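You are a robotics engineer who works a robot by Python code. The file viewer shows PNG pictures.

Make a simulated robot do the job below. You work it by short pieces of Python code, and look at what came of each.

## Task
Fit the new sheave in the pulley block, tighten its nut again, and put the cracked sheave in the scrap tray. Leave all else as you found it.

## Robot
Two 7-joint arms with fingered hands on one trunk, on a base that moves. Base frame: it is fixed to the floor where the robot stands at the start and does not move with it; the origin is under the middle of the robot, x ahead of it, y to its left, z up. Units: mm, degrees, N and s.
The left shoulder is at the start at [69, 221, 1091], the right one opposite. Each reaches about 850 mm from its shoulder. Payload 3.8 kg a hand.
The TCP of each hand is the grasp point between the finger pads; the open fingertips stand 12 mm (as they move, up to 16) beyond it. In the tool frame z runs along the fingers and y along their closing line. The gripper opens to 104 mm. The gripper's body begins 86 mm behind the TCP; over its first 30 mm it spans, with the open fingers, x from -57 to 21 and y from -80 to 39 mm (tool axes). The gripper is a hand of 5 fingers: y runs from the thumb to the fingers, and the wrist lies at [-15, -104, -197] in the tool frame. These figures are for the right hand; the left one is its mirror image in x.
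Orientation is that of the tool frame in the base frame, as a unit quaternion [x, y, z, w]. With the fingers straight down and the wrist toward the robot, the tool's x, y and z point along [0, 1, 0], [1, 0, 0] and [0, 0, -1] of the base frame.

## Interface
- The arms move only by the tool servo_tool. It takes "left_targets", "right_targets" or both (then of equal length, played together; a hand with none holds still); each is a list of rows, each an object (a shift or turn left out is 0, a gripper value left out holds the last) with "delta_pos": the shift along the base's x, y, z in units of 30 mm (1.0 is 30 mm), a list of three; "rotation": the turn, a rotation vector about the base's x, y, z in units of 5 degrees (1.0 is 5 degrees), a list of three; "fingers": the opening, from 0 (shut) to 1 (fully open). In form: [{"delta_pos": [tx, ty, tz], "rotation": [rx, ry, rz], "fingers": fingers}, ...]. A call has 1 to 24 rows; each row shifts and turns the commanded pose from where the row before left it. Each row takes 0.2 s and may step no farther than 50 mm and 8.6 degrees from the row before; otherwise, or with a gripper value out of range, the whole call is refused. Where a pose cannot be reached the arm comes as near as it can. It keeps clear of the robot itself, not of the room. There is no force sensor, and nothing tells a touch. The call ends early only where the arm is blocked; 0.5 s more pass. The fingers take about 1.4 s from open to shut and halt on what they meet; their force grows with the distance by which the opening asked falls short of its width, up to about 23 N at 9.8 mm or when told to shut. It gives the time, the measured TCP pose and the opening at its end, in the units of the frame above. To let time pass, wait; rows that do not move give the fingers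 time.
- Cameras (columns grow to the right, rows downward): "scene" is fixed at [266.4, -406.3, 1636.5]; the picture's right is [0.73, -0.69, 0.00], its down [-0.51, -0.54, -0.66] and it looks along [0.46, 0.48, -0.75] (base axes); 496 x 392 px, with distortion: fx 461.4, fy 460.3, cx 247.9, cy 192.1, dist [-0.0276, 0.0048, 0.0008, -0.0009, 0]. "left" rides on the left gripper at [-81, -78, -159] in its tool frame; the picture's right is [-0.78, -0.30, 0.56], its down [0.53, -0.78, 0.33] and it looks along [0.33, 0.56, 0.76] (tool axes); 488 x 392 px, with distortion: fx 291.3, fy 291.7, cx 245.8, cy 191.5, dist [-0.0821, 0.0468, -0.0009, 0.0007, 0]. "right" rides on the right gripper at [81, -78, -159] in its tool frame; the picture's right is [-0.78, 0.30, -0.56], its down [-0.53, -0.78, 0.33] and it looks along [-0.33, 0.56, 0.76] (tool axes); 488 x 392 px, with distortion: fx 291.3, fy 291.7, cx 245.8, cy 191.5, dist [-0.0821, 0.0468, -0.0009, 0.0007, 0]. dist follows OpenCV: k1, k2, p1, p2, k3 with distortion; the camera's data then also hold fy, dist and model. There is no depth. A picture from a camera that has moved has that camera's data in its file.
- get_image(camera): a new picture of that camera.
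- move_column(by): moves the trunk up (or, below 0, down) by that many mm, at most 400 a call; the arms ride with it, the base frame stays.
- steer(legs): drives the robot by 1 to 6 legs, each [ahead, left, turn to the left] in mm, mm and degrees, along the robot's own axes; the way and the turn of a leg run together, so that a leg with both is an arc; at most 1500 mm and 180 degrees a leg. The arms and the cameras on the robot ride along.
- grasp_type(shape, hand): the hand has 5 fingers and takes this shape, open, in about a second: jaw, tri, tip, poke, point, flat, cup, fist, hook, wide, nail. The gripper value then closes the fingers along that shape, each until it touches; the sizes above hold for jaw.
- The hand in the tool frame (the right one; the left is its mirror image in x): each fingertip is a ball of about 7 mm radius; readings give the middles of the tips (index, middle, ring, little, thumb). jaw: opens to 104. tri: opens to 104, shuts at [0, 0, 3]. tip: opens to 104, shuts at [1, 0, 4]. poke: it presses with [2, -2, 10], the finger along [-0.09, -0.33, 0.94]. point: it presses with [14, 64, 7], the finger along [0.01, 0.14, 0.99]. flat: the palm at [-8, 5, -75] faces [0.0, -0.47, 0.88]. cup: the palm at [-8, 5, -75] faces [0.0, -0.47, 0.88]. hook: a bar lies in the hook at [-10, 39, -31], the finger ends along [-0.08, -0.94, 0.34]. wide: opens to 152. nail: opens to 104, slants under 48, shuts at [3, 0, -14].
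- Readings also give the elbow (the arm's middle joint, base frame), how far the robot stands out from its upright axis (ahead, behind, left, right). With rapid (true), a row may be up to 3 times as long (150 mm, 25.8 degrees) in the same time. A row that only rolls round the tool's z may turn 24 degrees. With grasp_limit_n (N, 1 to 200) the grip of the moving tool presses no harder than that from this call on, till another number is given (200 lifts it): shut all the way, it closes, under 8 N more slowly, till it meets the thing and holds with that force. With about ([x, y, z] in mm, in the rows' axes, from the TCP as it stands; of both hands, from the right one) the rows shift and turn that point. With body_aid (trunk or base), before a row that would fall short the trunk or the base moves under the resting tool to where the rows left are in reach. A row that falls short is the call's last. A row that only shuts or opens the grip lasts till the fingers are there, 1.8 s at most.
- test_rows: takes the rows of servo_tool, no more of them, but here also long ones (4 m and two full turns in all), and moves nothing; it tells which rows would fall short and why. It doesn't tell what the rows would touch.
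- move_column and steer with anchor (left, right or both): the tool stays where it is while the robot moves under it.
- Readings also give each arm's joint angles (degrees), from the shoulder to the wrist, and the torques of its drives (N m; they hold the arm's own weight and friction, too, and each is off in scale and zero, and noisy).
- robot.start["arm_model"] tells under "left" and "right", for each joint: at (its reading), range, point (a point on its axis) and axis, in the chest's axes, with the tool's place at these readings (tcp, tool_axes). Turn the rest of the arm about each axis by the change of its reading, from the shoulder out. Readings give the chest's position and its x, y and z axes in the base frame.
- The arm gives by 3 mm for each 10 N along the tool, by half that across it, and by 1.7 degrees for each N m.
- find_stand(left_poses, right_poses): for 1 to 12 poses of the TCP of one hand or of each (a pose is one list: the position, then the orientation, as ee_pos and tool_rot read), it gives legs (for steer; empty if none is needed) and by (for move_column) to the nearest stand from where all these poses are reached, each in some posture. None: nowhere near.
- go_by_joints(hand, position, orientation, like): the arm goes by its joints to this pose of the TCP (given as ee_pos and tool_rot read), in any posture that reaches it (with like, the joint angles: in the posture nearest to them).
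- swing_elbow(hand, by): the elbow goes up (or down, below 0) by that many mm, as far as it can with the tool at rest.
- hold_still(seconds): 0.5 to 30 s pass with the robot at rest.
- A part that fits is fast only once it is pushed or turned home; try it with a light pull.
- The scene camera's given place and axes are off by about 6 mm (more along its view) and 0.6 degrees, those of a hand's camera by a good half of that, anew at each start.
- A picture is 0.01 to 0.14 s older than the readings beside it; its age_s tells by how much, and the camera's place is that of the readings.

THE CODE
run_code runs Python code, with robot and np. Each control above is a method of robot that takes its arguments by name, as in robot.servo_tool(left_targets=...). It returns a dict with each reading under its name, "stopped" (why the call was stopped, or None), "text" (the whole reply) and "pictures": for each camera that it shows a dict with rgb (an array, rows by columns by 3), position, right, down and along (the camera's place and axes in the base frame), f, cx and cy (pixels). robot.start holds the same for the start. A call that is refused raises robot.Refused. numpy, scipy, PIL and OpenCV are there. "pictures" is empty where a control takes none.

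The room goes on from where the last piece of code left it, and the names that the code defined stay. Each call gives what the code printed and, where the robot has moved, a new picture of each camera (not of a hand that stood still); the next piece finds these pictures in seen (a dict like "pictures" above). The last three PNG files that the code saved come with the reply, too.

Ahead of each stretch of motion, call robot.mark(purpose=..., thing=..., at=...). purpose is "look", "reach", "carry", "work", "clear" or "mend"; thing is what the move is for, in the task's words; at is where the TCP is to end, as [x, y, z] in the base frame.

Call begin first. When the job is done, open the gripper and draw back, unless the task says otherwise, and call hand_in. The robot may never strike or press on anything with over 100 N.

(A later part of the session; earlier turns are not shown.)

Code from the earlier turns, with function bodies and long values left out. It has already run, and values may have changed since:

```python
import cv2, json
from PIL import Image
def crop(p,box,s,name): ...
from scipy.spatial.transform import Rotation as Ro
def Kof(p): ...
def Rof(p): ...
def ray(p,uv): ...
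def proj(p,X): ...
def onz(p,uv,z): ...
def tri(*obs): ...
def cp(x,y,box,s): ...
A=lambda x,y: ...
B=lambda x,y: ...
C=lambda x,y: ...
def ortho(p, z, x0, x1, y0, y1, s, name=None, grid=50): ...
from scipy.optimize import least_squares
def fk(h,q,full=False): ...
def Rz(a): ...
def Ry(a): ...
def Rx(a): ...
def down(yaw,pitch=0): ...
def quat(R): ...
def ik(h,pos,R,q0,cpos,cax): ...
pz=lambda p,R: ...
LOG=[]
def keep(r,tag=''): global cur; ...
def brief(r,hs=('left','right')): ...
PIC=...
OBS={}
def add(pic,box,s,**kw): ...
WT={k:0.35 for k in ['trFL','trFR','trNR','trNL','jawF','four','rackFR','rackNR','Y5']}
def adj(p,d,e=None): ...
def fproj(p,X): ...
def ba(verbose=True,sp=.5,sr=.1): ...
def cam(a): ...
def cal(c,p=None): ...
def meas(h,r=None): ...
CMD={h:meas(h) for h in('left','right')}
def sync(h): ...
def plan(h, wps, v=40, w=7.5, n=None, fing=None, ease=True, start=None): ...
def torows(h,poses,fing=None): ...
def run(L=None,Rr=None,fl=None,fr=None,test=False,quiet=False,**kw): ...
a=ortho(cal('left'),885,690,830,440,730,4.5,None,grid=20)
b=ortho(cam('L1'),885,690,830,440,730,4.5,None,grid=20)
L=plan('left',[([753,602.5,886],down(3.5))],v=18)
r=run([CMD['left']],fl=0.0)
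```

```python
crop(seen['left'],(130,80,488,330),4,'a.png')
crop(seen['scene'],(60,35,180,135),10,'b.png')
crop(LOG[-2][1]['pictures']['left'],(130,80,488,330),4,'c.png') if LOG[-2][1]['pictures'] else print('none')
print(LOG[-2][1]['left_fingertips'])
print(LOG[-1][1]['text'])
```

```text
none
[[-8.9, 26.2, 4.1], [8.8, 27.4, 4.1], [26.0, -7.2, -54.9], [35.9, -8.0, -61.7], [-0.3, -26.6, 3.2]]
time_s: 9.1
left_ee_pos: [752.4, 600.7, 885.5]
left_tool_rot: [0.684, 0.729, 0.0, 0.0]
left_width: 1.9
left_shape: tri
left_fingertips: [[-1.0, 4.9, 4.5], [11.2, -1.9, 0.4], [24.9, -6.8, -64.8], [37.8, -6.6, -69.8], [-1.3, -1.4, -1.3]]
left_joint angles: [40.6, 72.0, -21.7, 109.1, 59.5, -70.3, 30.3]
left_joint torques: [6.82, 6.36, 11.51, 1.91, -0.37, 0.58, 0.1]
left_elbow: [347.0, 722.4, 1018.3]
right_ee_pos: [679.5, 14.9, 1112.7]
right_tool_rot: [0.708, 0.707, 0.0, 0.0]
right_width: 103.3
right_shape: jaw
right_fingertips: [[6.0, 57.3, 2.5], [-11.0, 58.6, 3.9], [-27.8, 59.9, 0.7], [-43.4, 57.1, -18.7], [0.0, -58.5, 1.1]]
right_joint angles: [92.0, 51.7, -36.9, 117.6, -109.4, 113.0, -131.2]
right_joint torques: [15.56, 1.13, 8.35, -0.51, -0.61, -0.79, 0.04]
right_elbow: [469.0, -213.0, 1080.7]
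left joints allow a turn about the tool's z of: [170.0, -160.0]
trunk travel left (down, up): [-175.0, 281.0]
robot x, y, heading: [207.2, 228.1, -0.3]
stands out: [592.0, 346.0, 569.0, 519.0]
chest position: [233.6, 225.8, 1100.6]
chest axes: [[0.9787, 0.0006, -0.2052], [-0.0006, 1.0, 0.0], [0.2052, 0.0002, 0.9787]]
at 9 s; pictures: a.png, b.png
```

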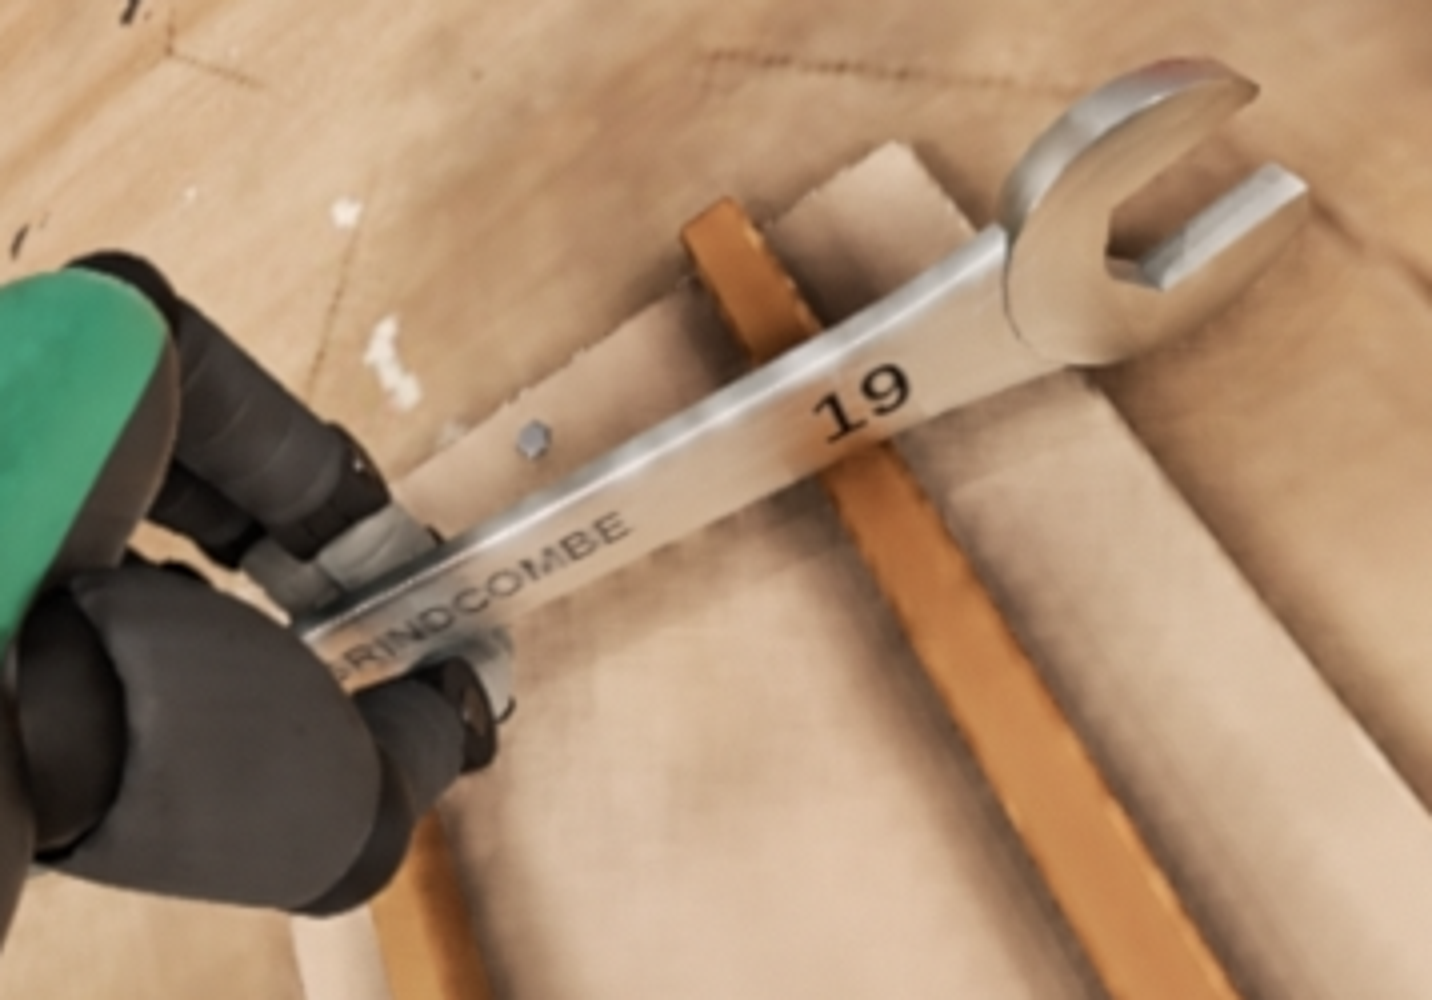

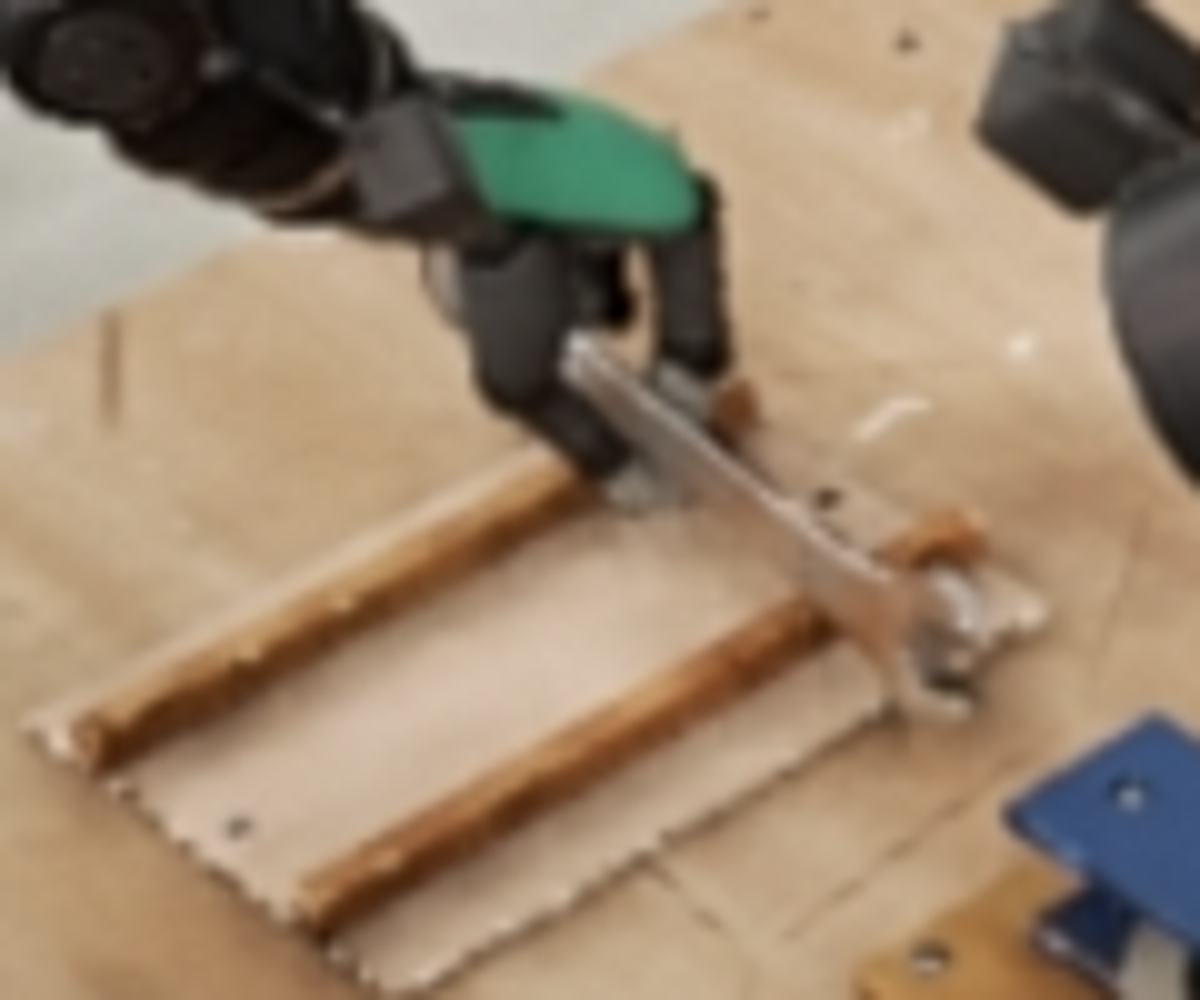

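```python
PIC['L3']=('left',seen['left'])
f2=dict(jF=(1041,108),jN=(1178,187),t1=(927,217),t2=(1062,322),one=(712,457),nine=(748,402),E=(487,552),Rr=(252,680),neck=(838,270))
f3=dict(jF=(1258,90),jN=(1308,190),t1=(1112,205),t2=(1163,290),one=(838,432),nine=(888,383),E=(613,528),Rr=(367,655),neck=(1003,238))
M2={k:onz(cam('L2'),cp(*v,(220,130),5),888) for k,v in f2.items()}
def pnp(M,f,box,s,p,x0=np.zeros(6),c=None):
    ks=[k for k in f if k in M];X=np.array([M[k] for k in ks]);uv=np.array([cp(*f[k],box,s) for k in ks])
    c=X.mean(0) if c is None else c
    g=lambda x:(fproj(p,(X-c)@Ro.from_rotvec(np.radians(x[3:])).as_matrix().T+c+x[:3])-uv).ravel()
    s_=least_squares(g,x0,loss='soft_l1');return s_.x,s_.fun.reshape(-1,2)
print(pnp(M2,f3,(130,80),4,cal('left'),np.array([0,0,0,0,-60,0.]),c=np.array([753,600,888.])))
print(M2)
```

```text
(array([  2.1,  -1.5,  16.6,  10.5, -75.8,  -5.6]), array([[-0.1, -0.1],
       [ 0.2, -2.7],
       [-1.4,  0. ],
       [-0.2,  2.2],
       [ 1. , -0.8],
       [-0.3, -0.2],
       [ 0.1, -0.1],
       [-0.4, -0. ],
       [ 1.1,  5.2]]))
{'jF': array([776.6, 471.3, 888. ]), 'jN': array([758. , 464.5, 888. ]), 't1': array([770.3, 490.9, 888. ]), 't2': array([748.7, 484.6, 888. ]), 'one': array([753.1, 531.4, 888. ]), 'nine': array([758. , 523.6, 888. ]), 'E': array([755. , 566.7, 888. ]), 'Rr': array([752.8, 610.1, 888. ]), 'neck': array([769.4, 504.3, 888. ])}
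at 9 s; pictures: none, as the robot has not moved
```

```python
robot.mark(purpose='mend',thing='spanner',at=[765,602,890])
p0,Rr0=CMD['left']
L=[(p0+np.array([12*t,0.7*t,4*t]),Rr0,0.32*t) for t in np.linspace(.125,1,8)]
r=run(L);print(r['left_fingertips'])
def snap(c='left'):
    return robot.get_image(camera=c)['pictures'][c]
crop(snap(),(130,80,488,330),4,'a.png')
```

```text
t 11.4 stopped None
left [767.0, 602.6, 889.4] ypr [3.6 0.  0. ] w 32.7 q [44.5, 68.5, -23.0, 105.9, 58.2, -72.4, 28.1] tq [6.72, 5.27, 10.63, 2.16, -0.41, 0.52, 0.02]
left err [ 2.  -0.6 -0.6] [-0.  -0.   0.1]
[[-8.6, 24.4, 4.0], [8.9, 22.8, 4.1], [25.1, -7.0, -56.6], [36.5, -7.2, -61.8], [-0.4, -23.7, 2.9]]
at 11 s; pictures: scene, left, a.png
```

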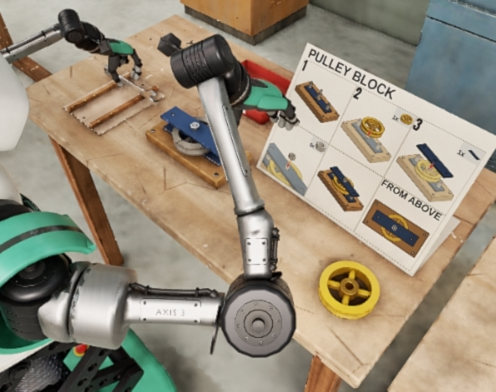

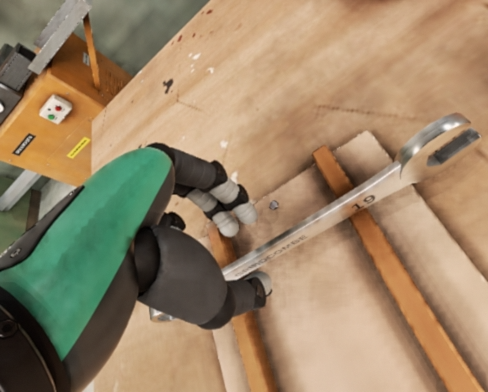

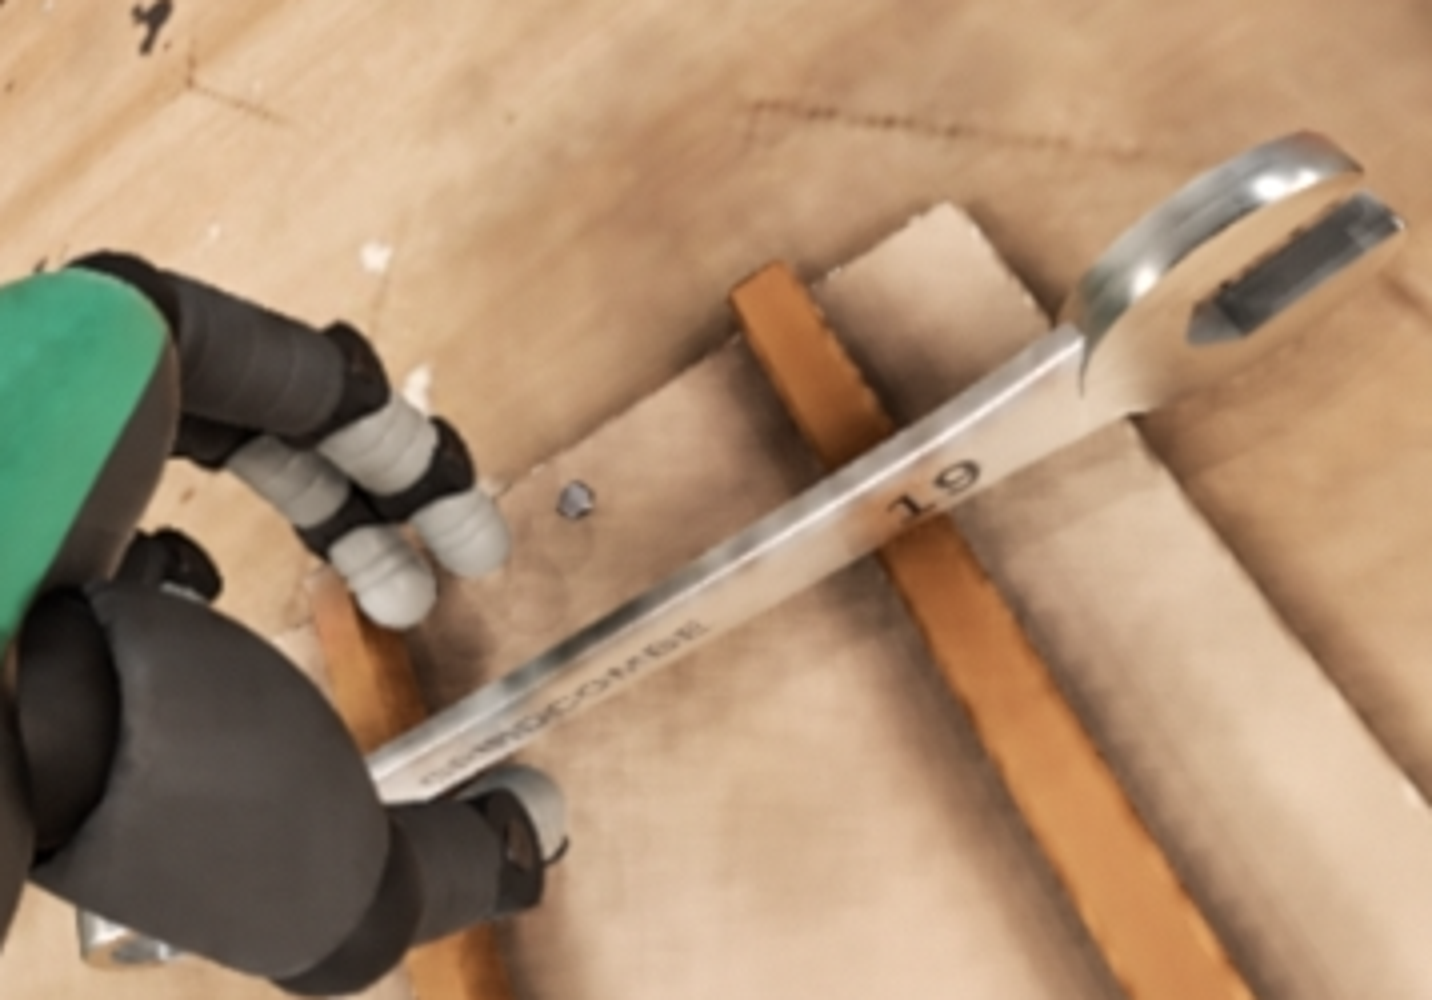

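```python
PIC['L4']=('left',seen['left'])
f4=dict(jF=(1362,172),jN=(1404,226),t2=(1238,338),one=(908,512),nine=(955,472),E=(693,634),Rr=(455,768))
x,e=pnp(M2,f4,(130,80),4,cal('left'),np.array([0,0,0,0,-90,0.]),c=np.array([753,600,888.]));print(x,e)
print(np.round(Ro.from_rotvec(np.radians(x[3:])).as_matrix(),2).tolist())
for z in (896,898,900):print(z,onz(cal('left'),cp(420,757,(130,80),4),z),onz(cal('left'),cp(410,735,(130,80),4),z),onz(cal('left'),cp(790,535,(130,80),4),z),onz(cal('left'),cp(778,512,(130,80),4),z))
print(onz(cal('left'),cp(880,548,(130,80),4),880),onz(cal('left'),cp(945,513,(130,80),4),880))
p,R=meas('left');print([p+R@np.array(t) for t in cur['left_fingertips']])
print([proj(cal('left'),p+R@np.array(t)) for t in cur['left_fingertips']],cp(468,535,(130,80),4),cp(395,588,(130,80),4),cp(520,812,(130,80),4))
```

```text
[ -1.6  -1.6   6.3   5.2 -91.6   1. ] [[ 0.3 -0.1]
 [-0.4 -1.6]
 [-0.3  1.1]
 [ 0.7  0.5]
 [ 0.4  0.4]
 [-1.3 -0.2]
 [ 0.3 -0.4]]
[[-0.03, -0.07, -1.0], [-0.05, 1.0, -0.07], [1.0, 0.05, -0.03]]
896 [754.1 613.7 896. ] [758.3 614.5 896. ] [759.5 545.5 896. ] [763.4 545.7 896. ]
898 [753.4 612.4 898. ] [757.4 613.3 898. ] [758.6 545.1 898. ] [762.5 545.3 898. ]
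900 [752.6 611.1 900. ] [756.6 612.  900. ] [757.8 544.8 900. ] [761.6 545.  900. ]
[757.9 537.2 880. ] [758.2 526.6 880. ]
[array([791.9, 595.6, 885.4]), array([789.2, 612.9, 885.3]), array([758.4, 627.2, 946. ]), array([757.5, 638.6, 951.2]), array([743.4, 600.7, 886.5])]
[array([251.2, 210.7]), array([233. , 224.8]), array([158.8, 258.5]), array([137.3, 266.7]), array([263.4, 279.1])] (246.625, 213.375) (228.375, 226.625) (259.625, 282.625)
at 11 s; pictures: none, as the robot has not moved
```

```python
p0,Rr0=CMD['left']
L=[(p0+np.array(d),Rr0) for d in [(1,-2,5),(3,-4,8),(6,-5,8.5),(9,-6,9),(12,-7,9.5),(14,-8,10)]]
r=run(L);print(r['left_fingertips'])
s=snap();crop(s,(130,80,488,330),4,'a.png')
ortho(cal('left',s),886,690,830,440,730,4.5,'b.png',grid=20);
def overlay(p,h,box,s,name,extra=(),r=None):
    r=cur if r is None else r
    im=np.array(Image.fromarray(p['rgb']).crop(box).resize(((box[2]-box[0])*s,(box[3]-box[1])*s),Image.BICUBIC))
    T=lambda uv:((np.array(uv)-box[:2]+.5)*s-.5)
    if h:
        pp,R=meas(h,r)
        for t in r[h+'_fingertips']:
            X=pp+R@np.array(t);d=X-p['position'];dn=d/np.linalg.norm(d);a=np.cross(dn,[0,0,1]);a/=np.linalg.norm(a);b=np.cross(dn,a)
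            c=[X+7*(np.cos(u)*a+np.sin(u)*b) for u in np.linspace(0,6.283,30)]
            cv2.polylines(im,[np.round(T(proj(p,c))).astype('i4')],True,(0,255,0),1)
    for e in extra: cv2.polylines(im,[np.round(T(proj(p,e))).astype('i4')],True,(255,0,255),1)
    if name:Image.fromarray(im).save(name)
    return im
overlay(cal('left',s),'left',(190,170,310,310),8,'c.png');
```

```text
t 12.8 stopped None
left [780.1, 596.1, 900.0] ypr [3.6 0.  0. ] w 32.7 q [49.5, 64.1, -24.9, 103.1, 56.2, -75.9, 26.9] tq [7.39, 5.07, 9.99, 2.17, -0.31, 0.36, 0.07]
left err [1.1 0.9 0. ] [-0.  -0.   0.1]
[[-8.6, 24.4, 4.0], [8.9, 22.8, 4.1], [25.1, -7.0, -56.6], [36.5, -7.2, -61.8], [-0.4, -23.7, 2.9]]
at 13 s; pictures: scene, left, a.png, b.png, c.png
```

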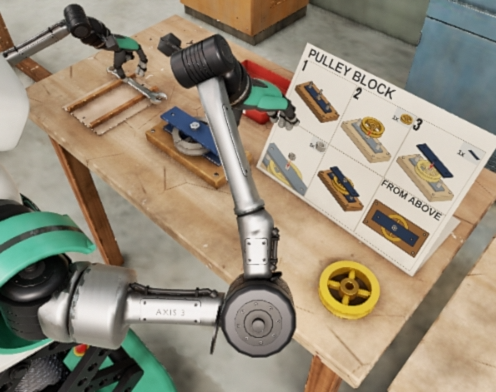

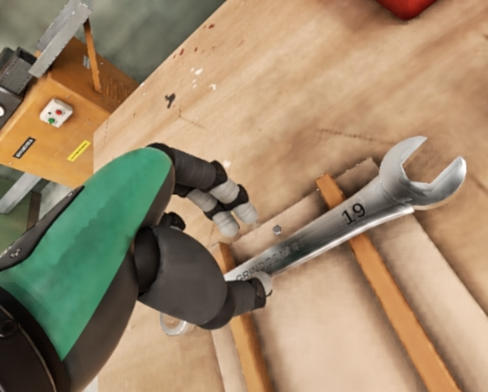

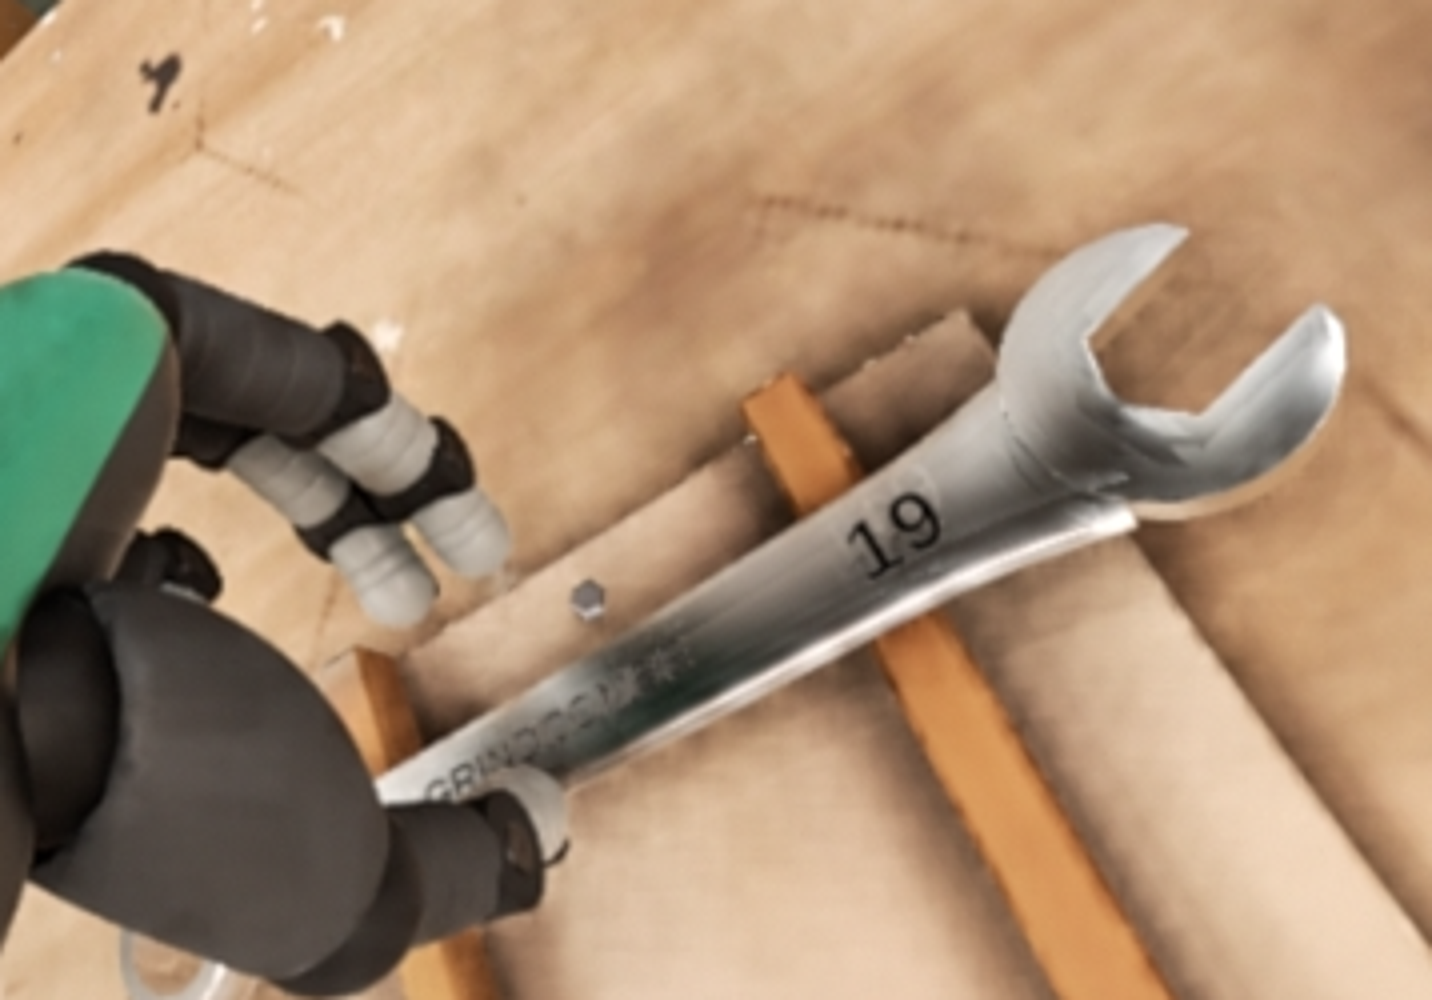

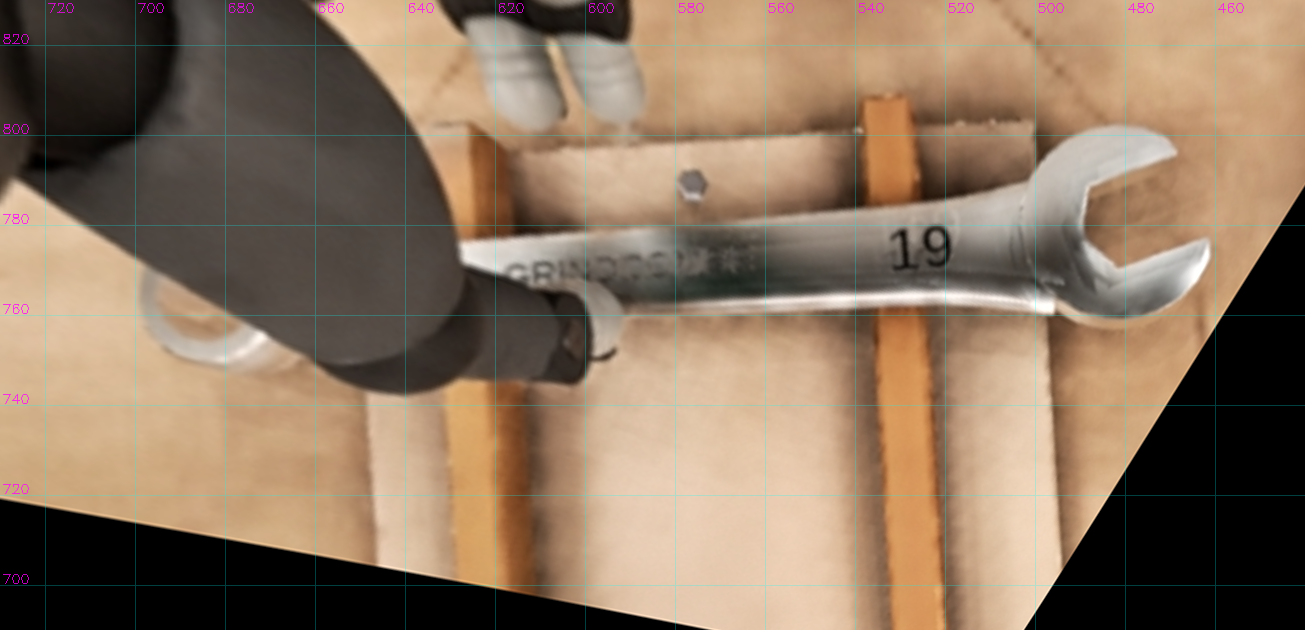

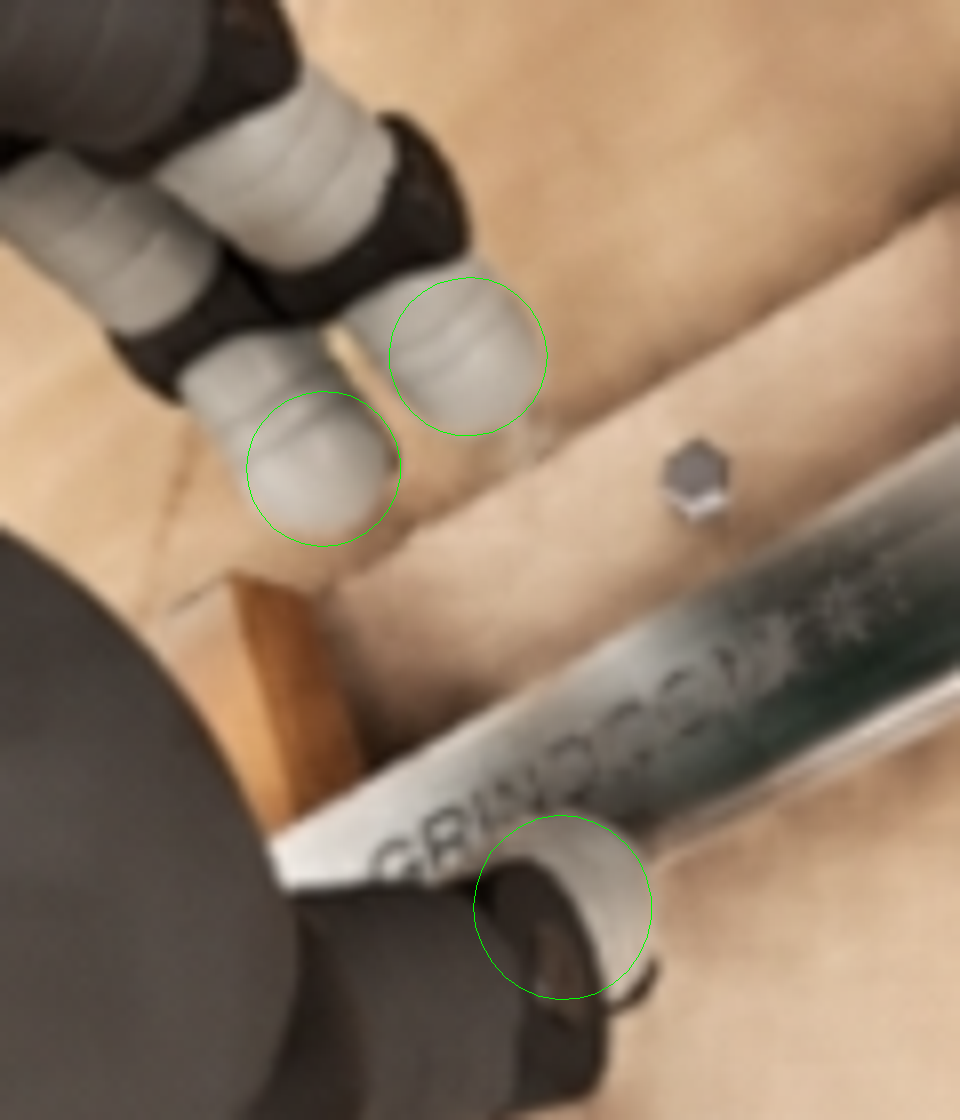

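```python
PIC['L5']=('left',seen['left'])
r=keep(robot.grasp_type(shape='jaw',hand='left'));print(r['left_fingertips'],r['left_width'],r['left_ee_pos'])
robot.mark(purpose='reach',thing='spanner',at=[770,587,888])
L=plan('left',[([770,587,888.3],down(3.7,2))],n=5)
r=run(L,fl=0.30);print(r['left_fingertips'])
r=run([CMD['left']],fl=0.0,grasp_limit_n=5);print(r['left_fingertips'])
s=snap();overlay(cal('left',s),'left',(130,80,488,330),4,'a.png');overlay(cal('left',s),'left',(190,170,310,310),8,'c.png');
```

```text
[[-6.5, 59.3, 3.1], [11.3, 58.0, 3.6], [27.2, 51.9, 2.5], [43.1, 49.1, -14.8], [-0.5, -59.0, 1.9]] 101.8 [780.0, 596.2, 899.9]
t 15.2 stopped None
left [771.1, 587.7, 889.0] ypr [ 3.7 -1.9  0.1] w 31.8 q [44.4, 66.9, -23.9, 107.7, 54.7, -71.9, 30.7] tq [7.65, 5.21, 9.94, 2.44, -0.42, 0.46, 0.13]
left err [1.1 0.7 0.7] [0.1 0.1 0. ]
[[-6.2, 21.3, 3.5], [11.2, 22.4, 4.2], [26.8, 24.4, 0.7], [43.0, 24.9, -11.5], [-0.2, -23.1, 3.4]]
t 17.4 stopped None
left [771.3, 587.6, 888.8] ypr [ 3.8 -2.   0. ] w 14.8 q [44.4, 66.8, -23.9, 107.7, 54.7, -71.9, 30.7] tq [6.5, 5.03, 9.55, 1.92, -0.43, 0.42, 0.07]
left err [1.3 0.6 0.5] [ 0.  -0.   0.1]
[[-6.9, 13.7, 4.1], [10.5, 12.6, 3.2], [27.7, 11.1, -0.7], [43.0, 11.0, -12.7], [0.1, -17.4, 2.9]]
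at 17 s; pictures: scene, left, a.png, c.png
```

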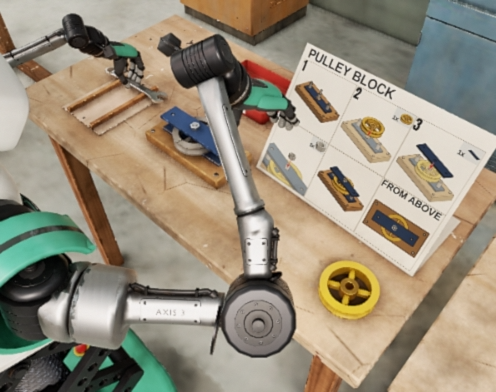

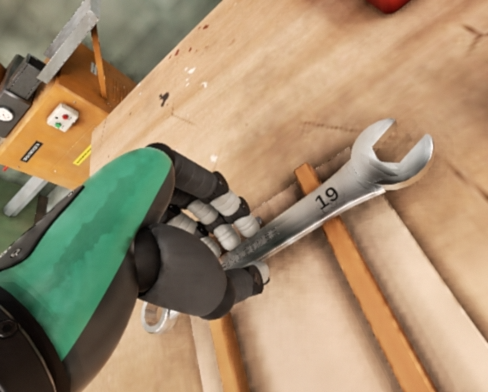

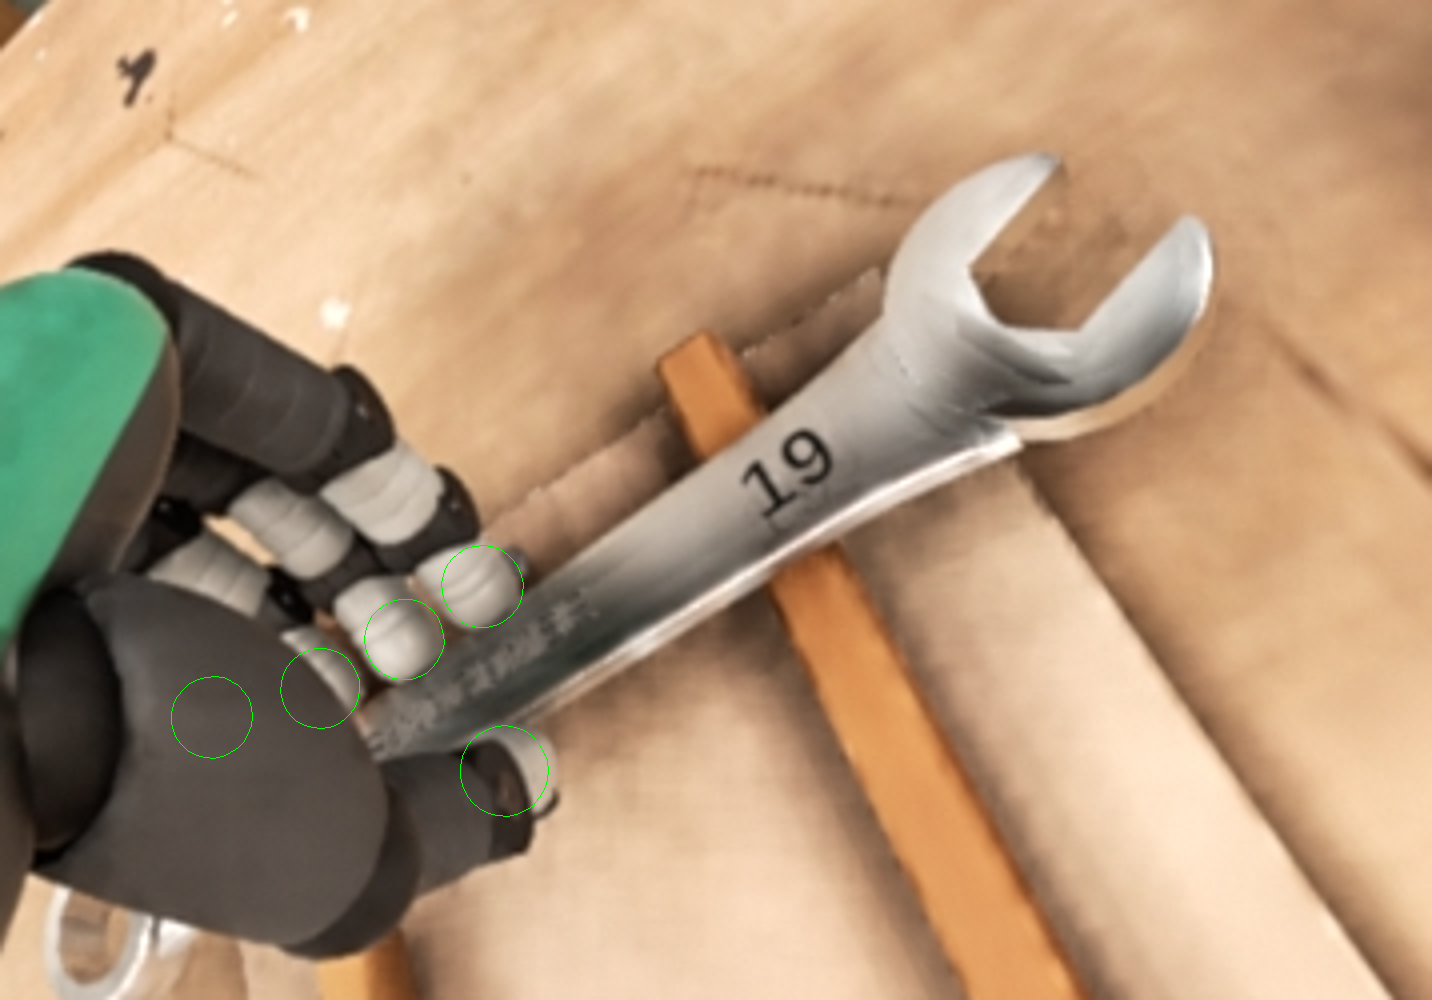

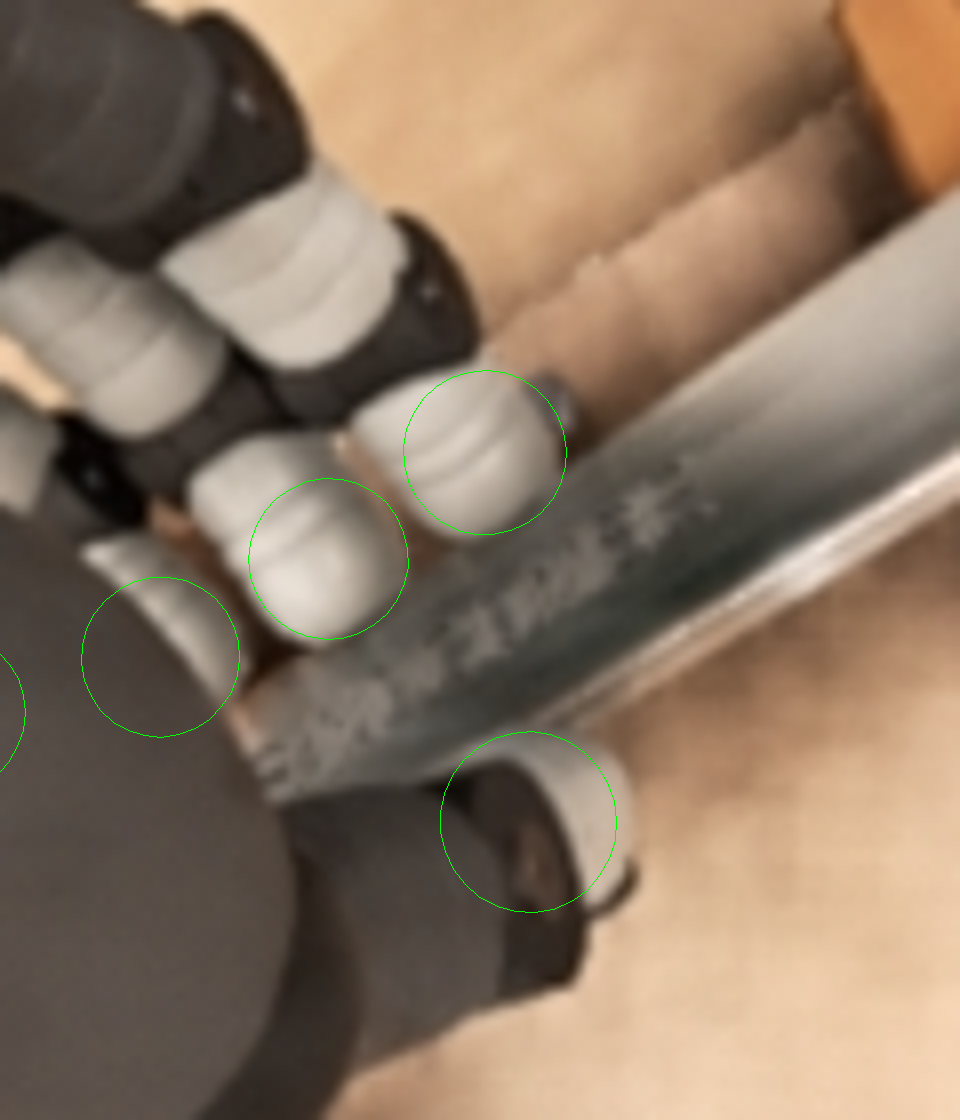

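```python
PIC['L6']=('left',seen['left'])
r=run([CMD['left']]*2,fl=0.0,grasp_limit_n=12);print(r['left_fingertips'])
s=snap();overlay(cal('left',s),'left',(130,80,488,350),4,'a.png');
Image.fromarray(cv2.resize(cv2.addWeighted(s['rgb'],.5,seen['left']['rgb'],.5,0)[80:350,130:488],None,fx=4,fy=4,interpolation=cv2.INTER_CUBIC)).save('b.png')
```

```text
t 18.1 stopped None
left [771.1, 587.4, 888.7] ypr [ 3.6 -1.9  0.2] w 13.6 q [44.4, 66.8, -23.9, 107.7, 54.7, -71.9, 30.6] tq [5.95, 5.22, 9.52, 2.49, -0.33, 0.4, 0.09]
left err [1.1 0.4 0.4] [ 0.2  0.1 -0. ]
[[-5.6, 14.1, 2.7], [11.8, 13.8, 4.4], [28.4, 10.8, 0.2], [42.1, 9.6, -12.4], [-0.3, -16.2, 2.6]]
at 18 s; pictures: scene, a.png, b.png
```

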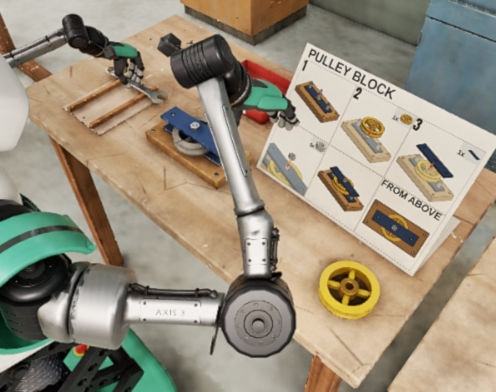

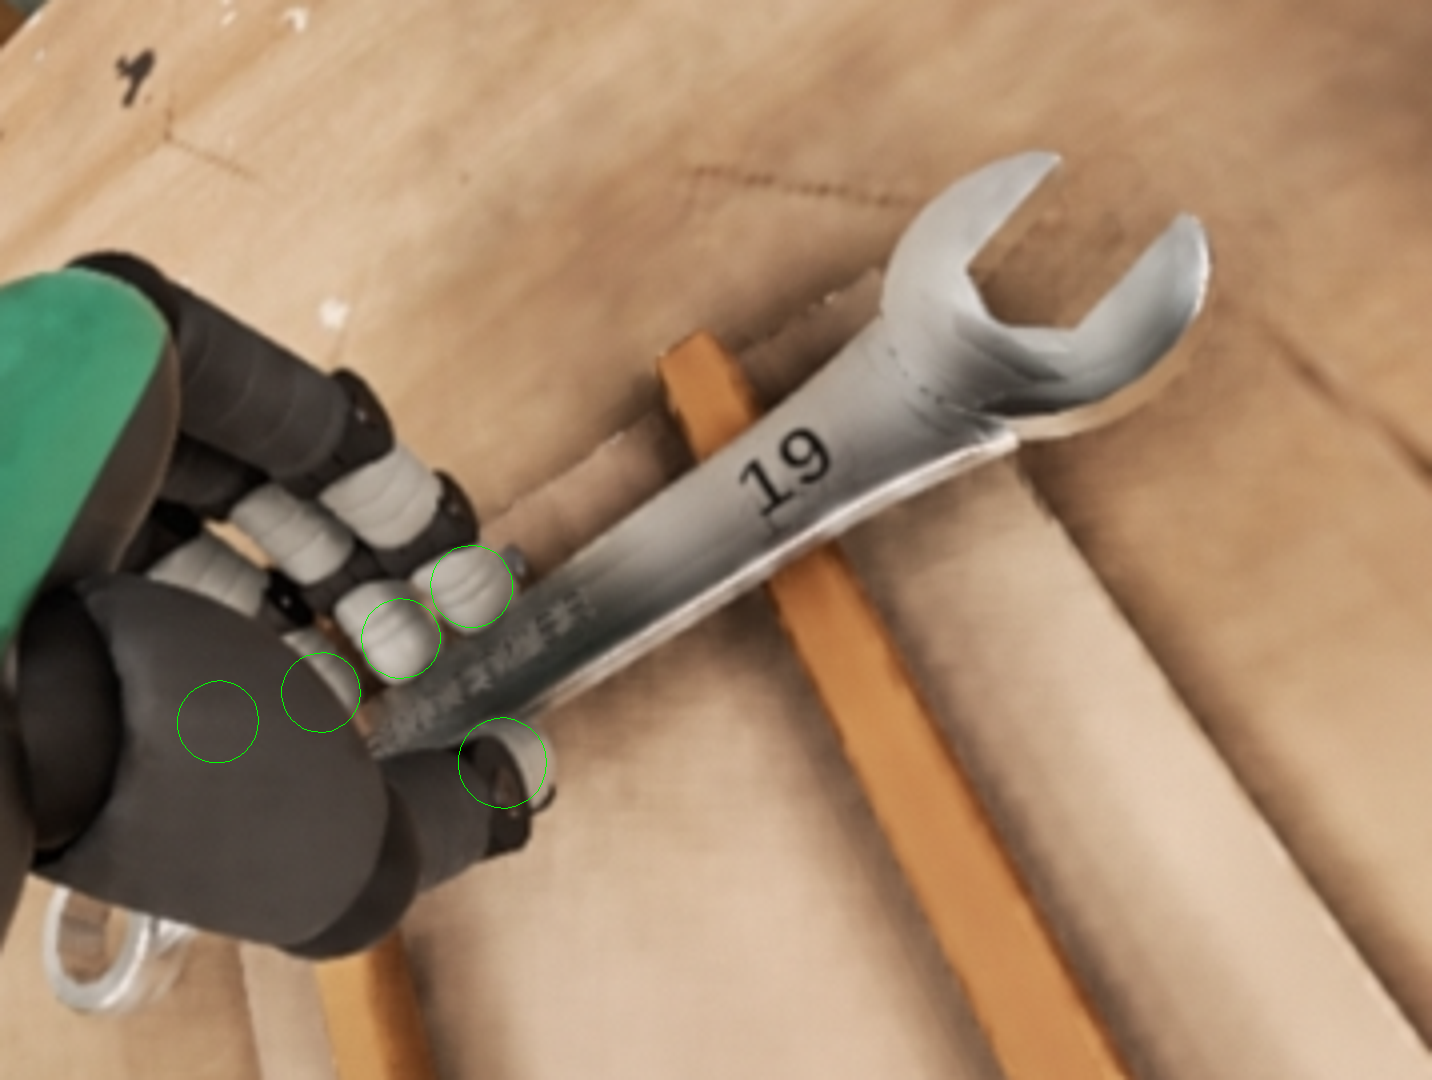

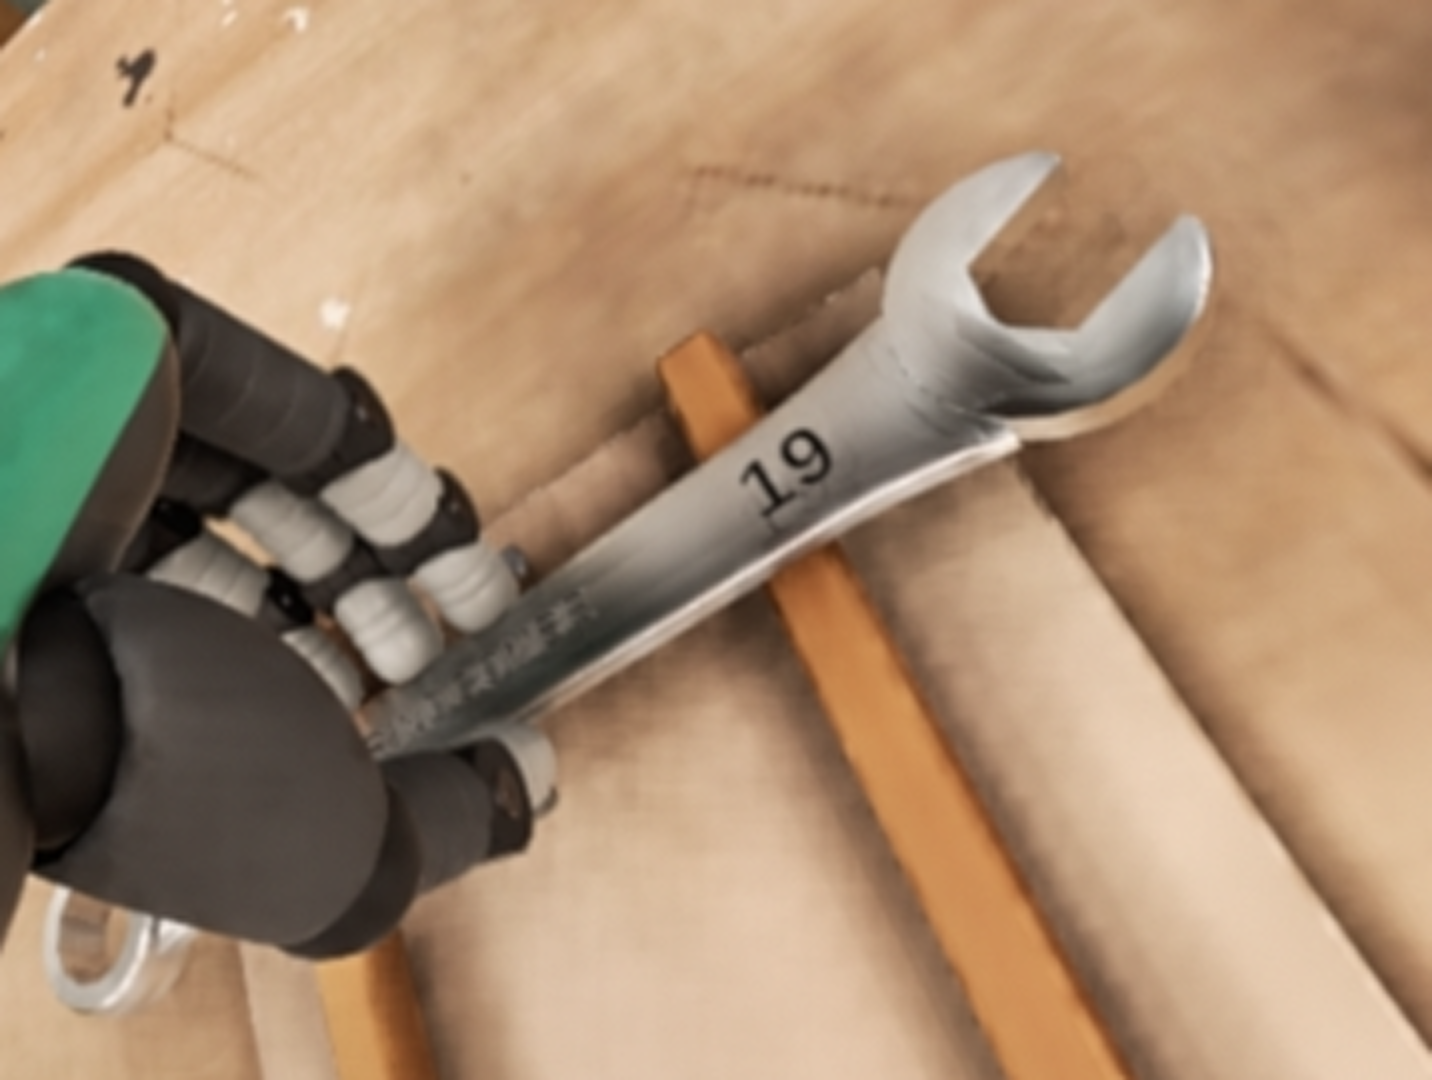

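```python
PIC['L7']=('left',s)
def side(ps,boxes,s,name):
    ims=[np.array(Image.fromarray(p['rgb']).crop(b).resize(((b[2]-b[0])*s,(b[3]-b[1])*s),Image.BICUBIC)) for p,b in zip(ps,boxes)]
    Image.fromarray(np.hstack(ims)).save(name)
crop(PIC['L5'][1],(335,125,475,235),9,'a.png')
crop(PIC['L7'][1],(305,108,445,218),9,'b.png')
side([PIC['L5'][1],PIC['L7'][1]],[(145,295,205,345),(130,293,190,343)],10,'c.png')
```

```text
at 18 s; pictures: a.png, b.png, c.png
```

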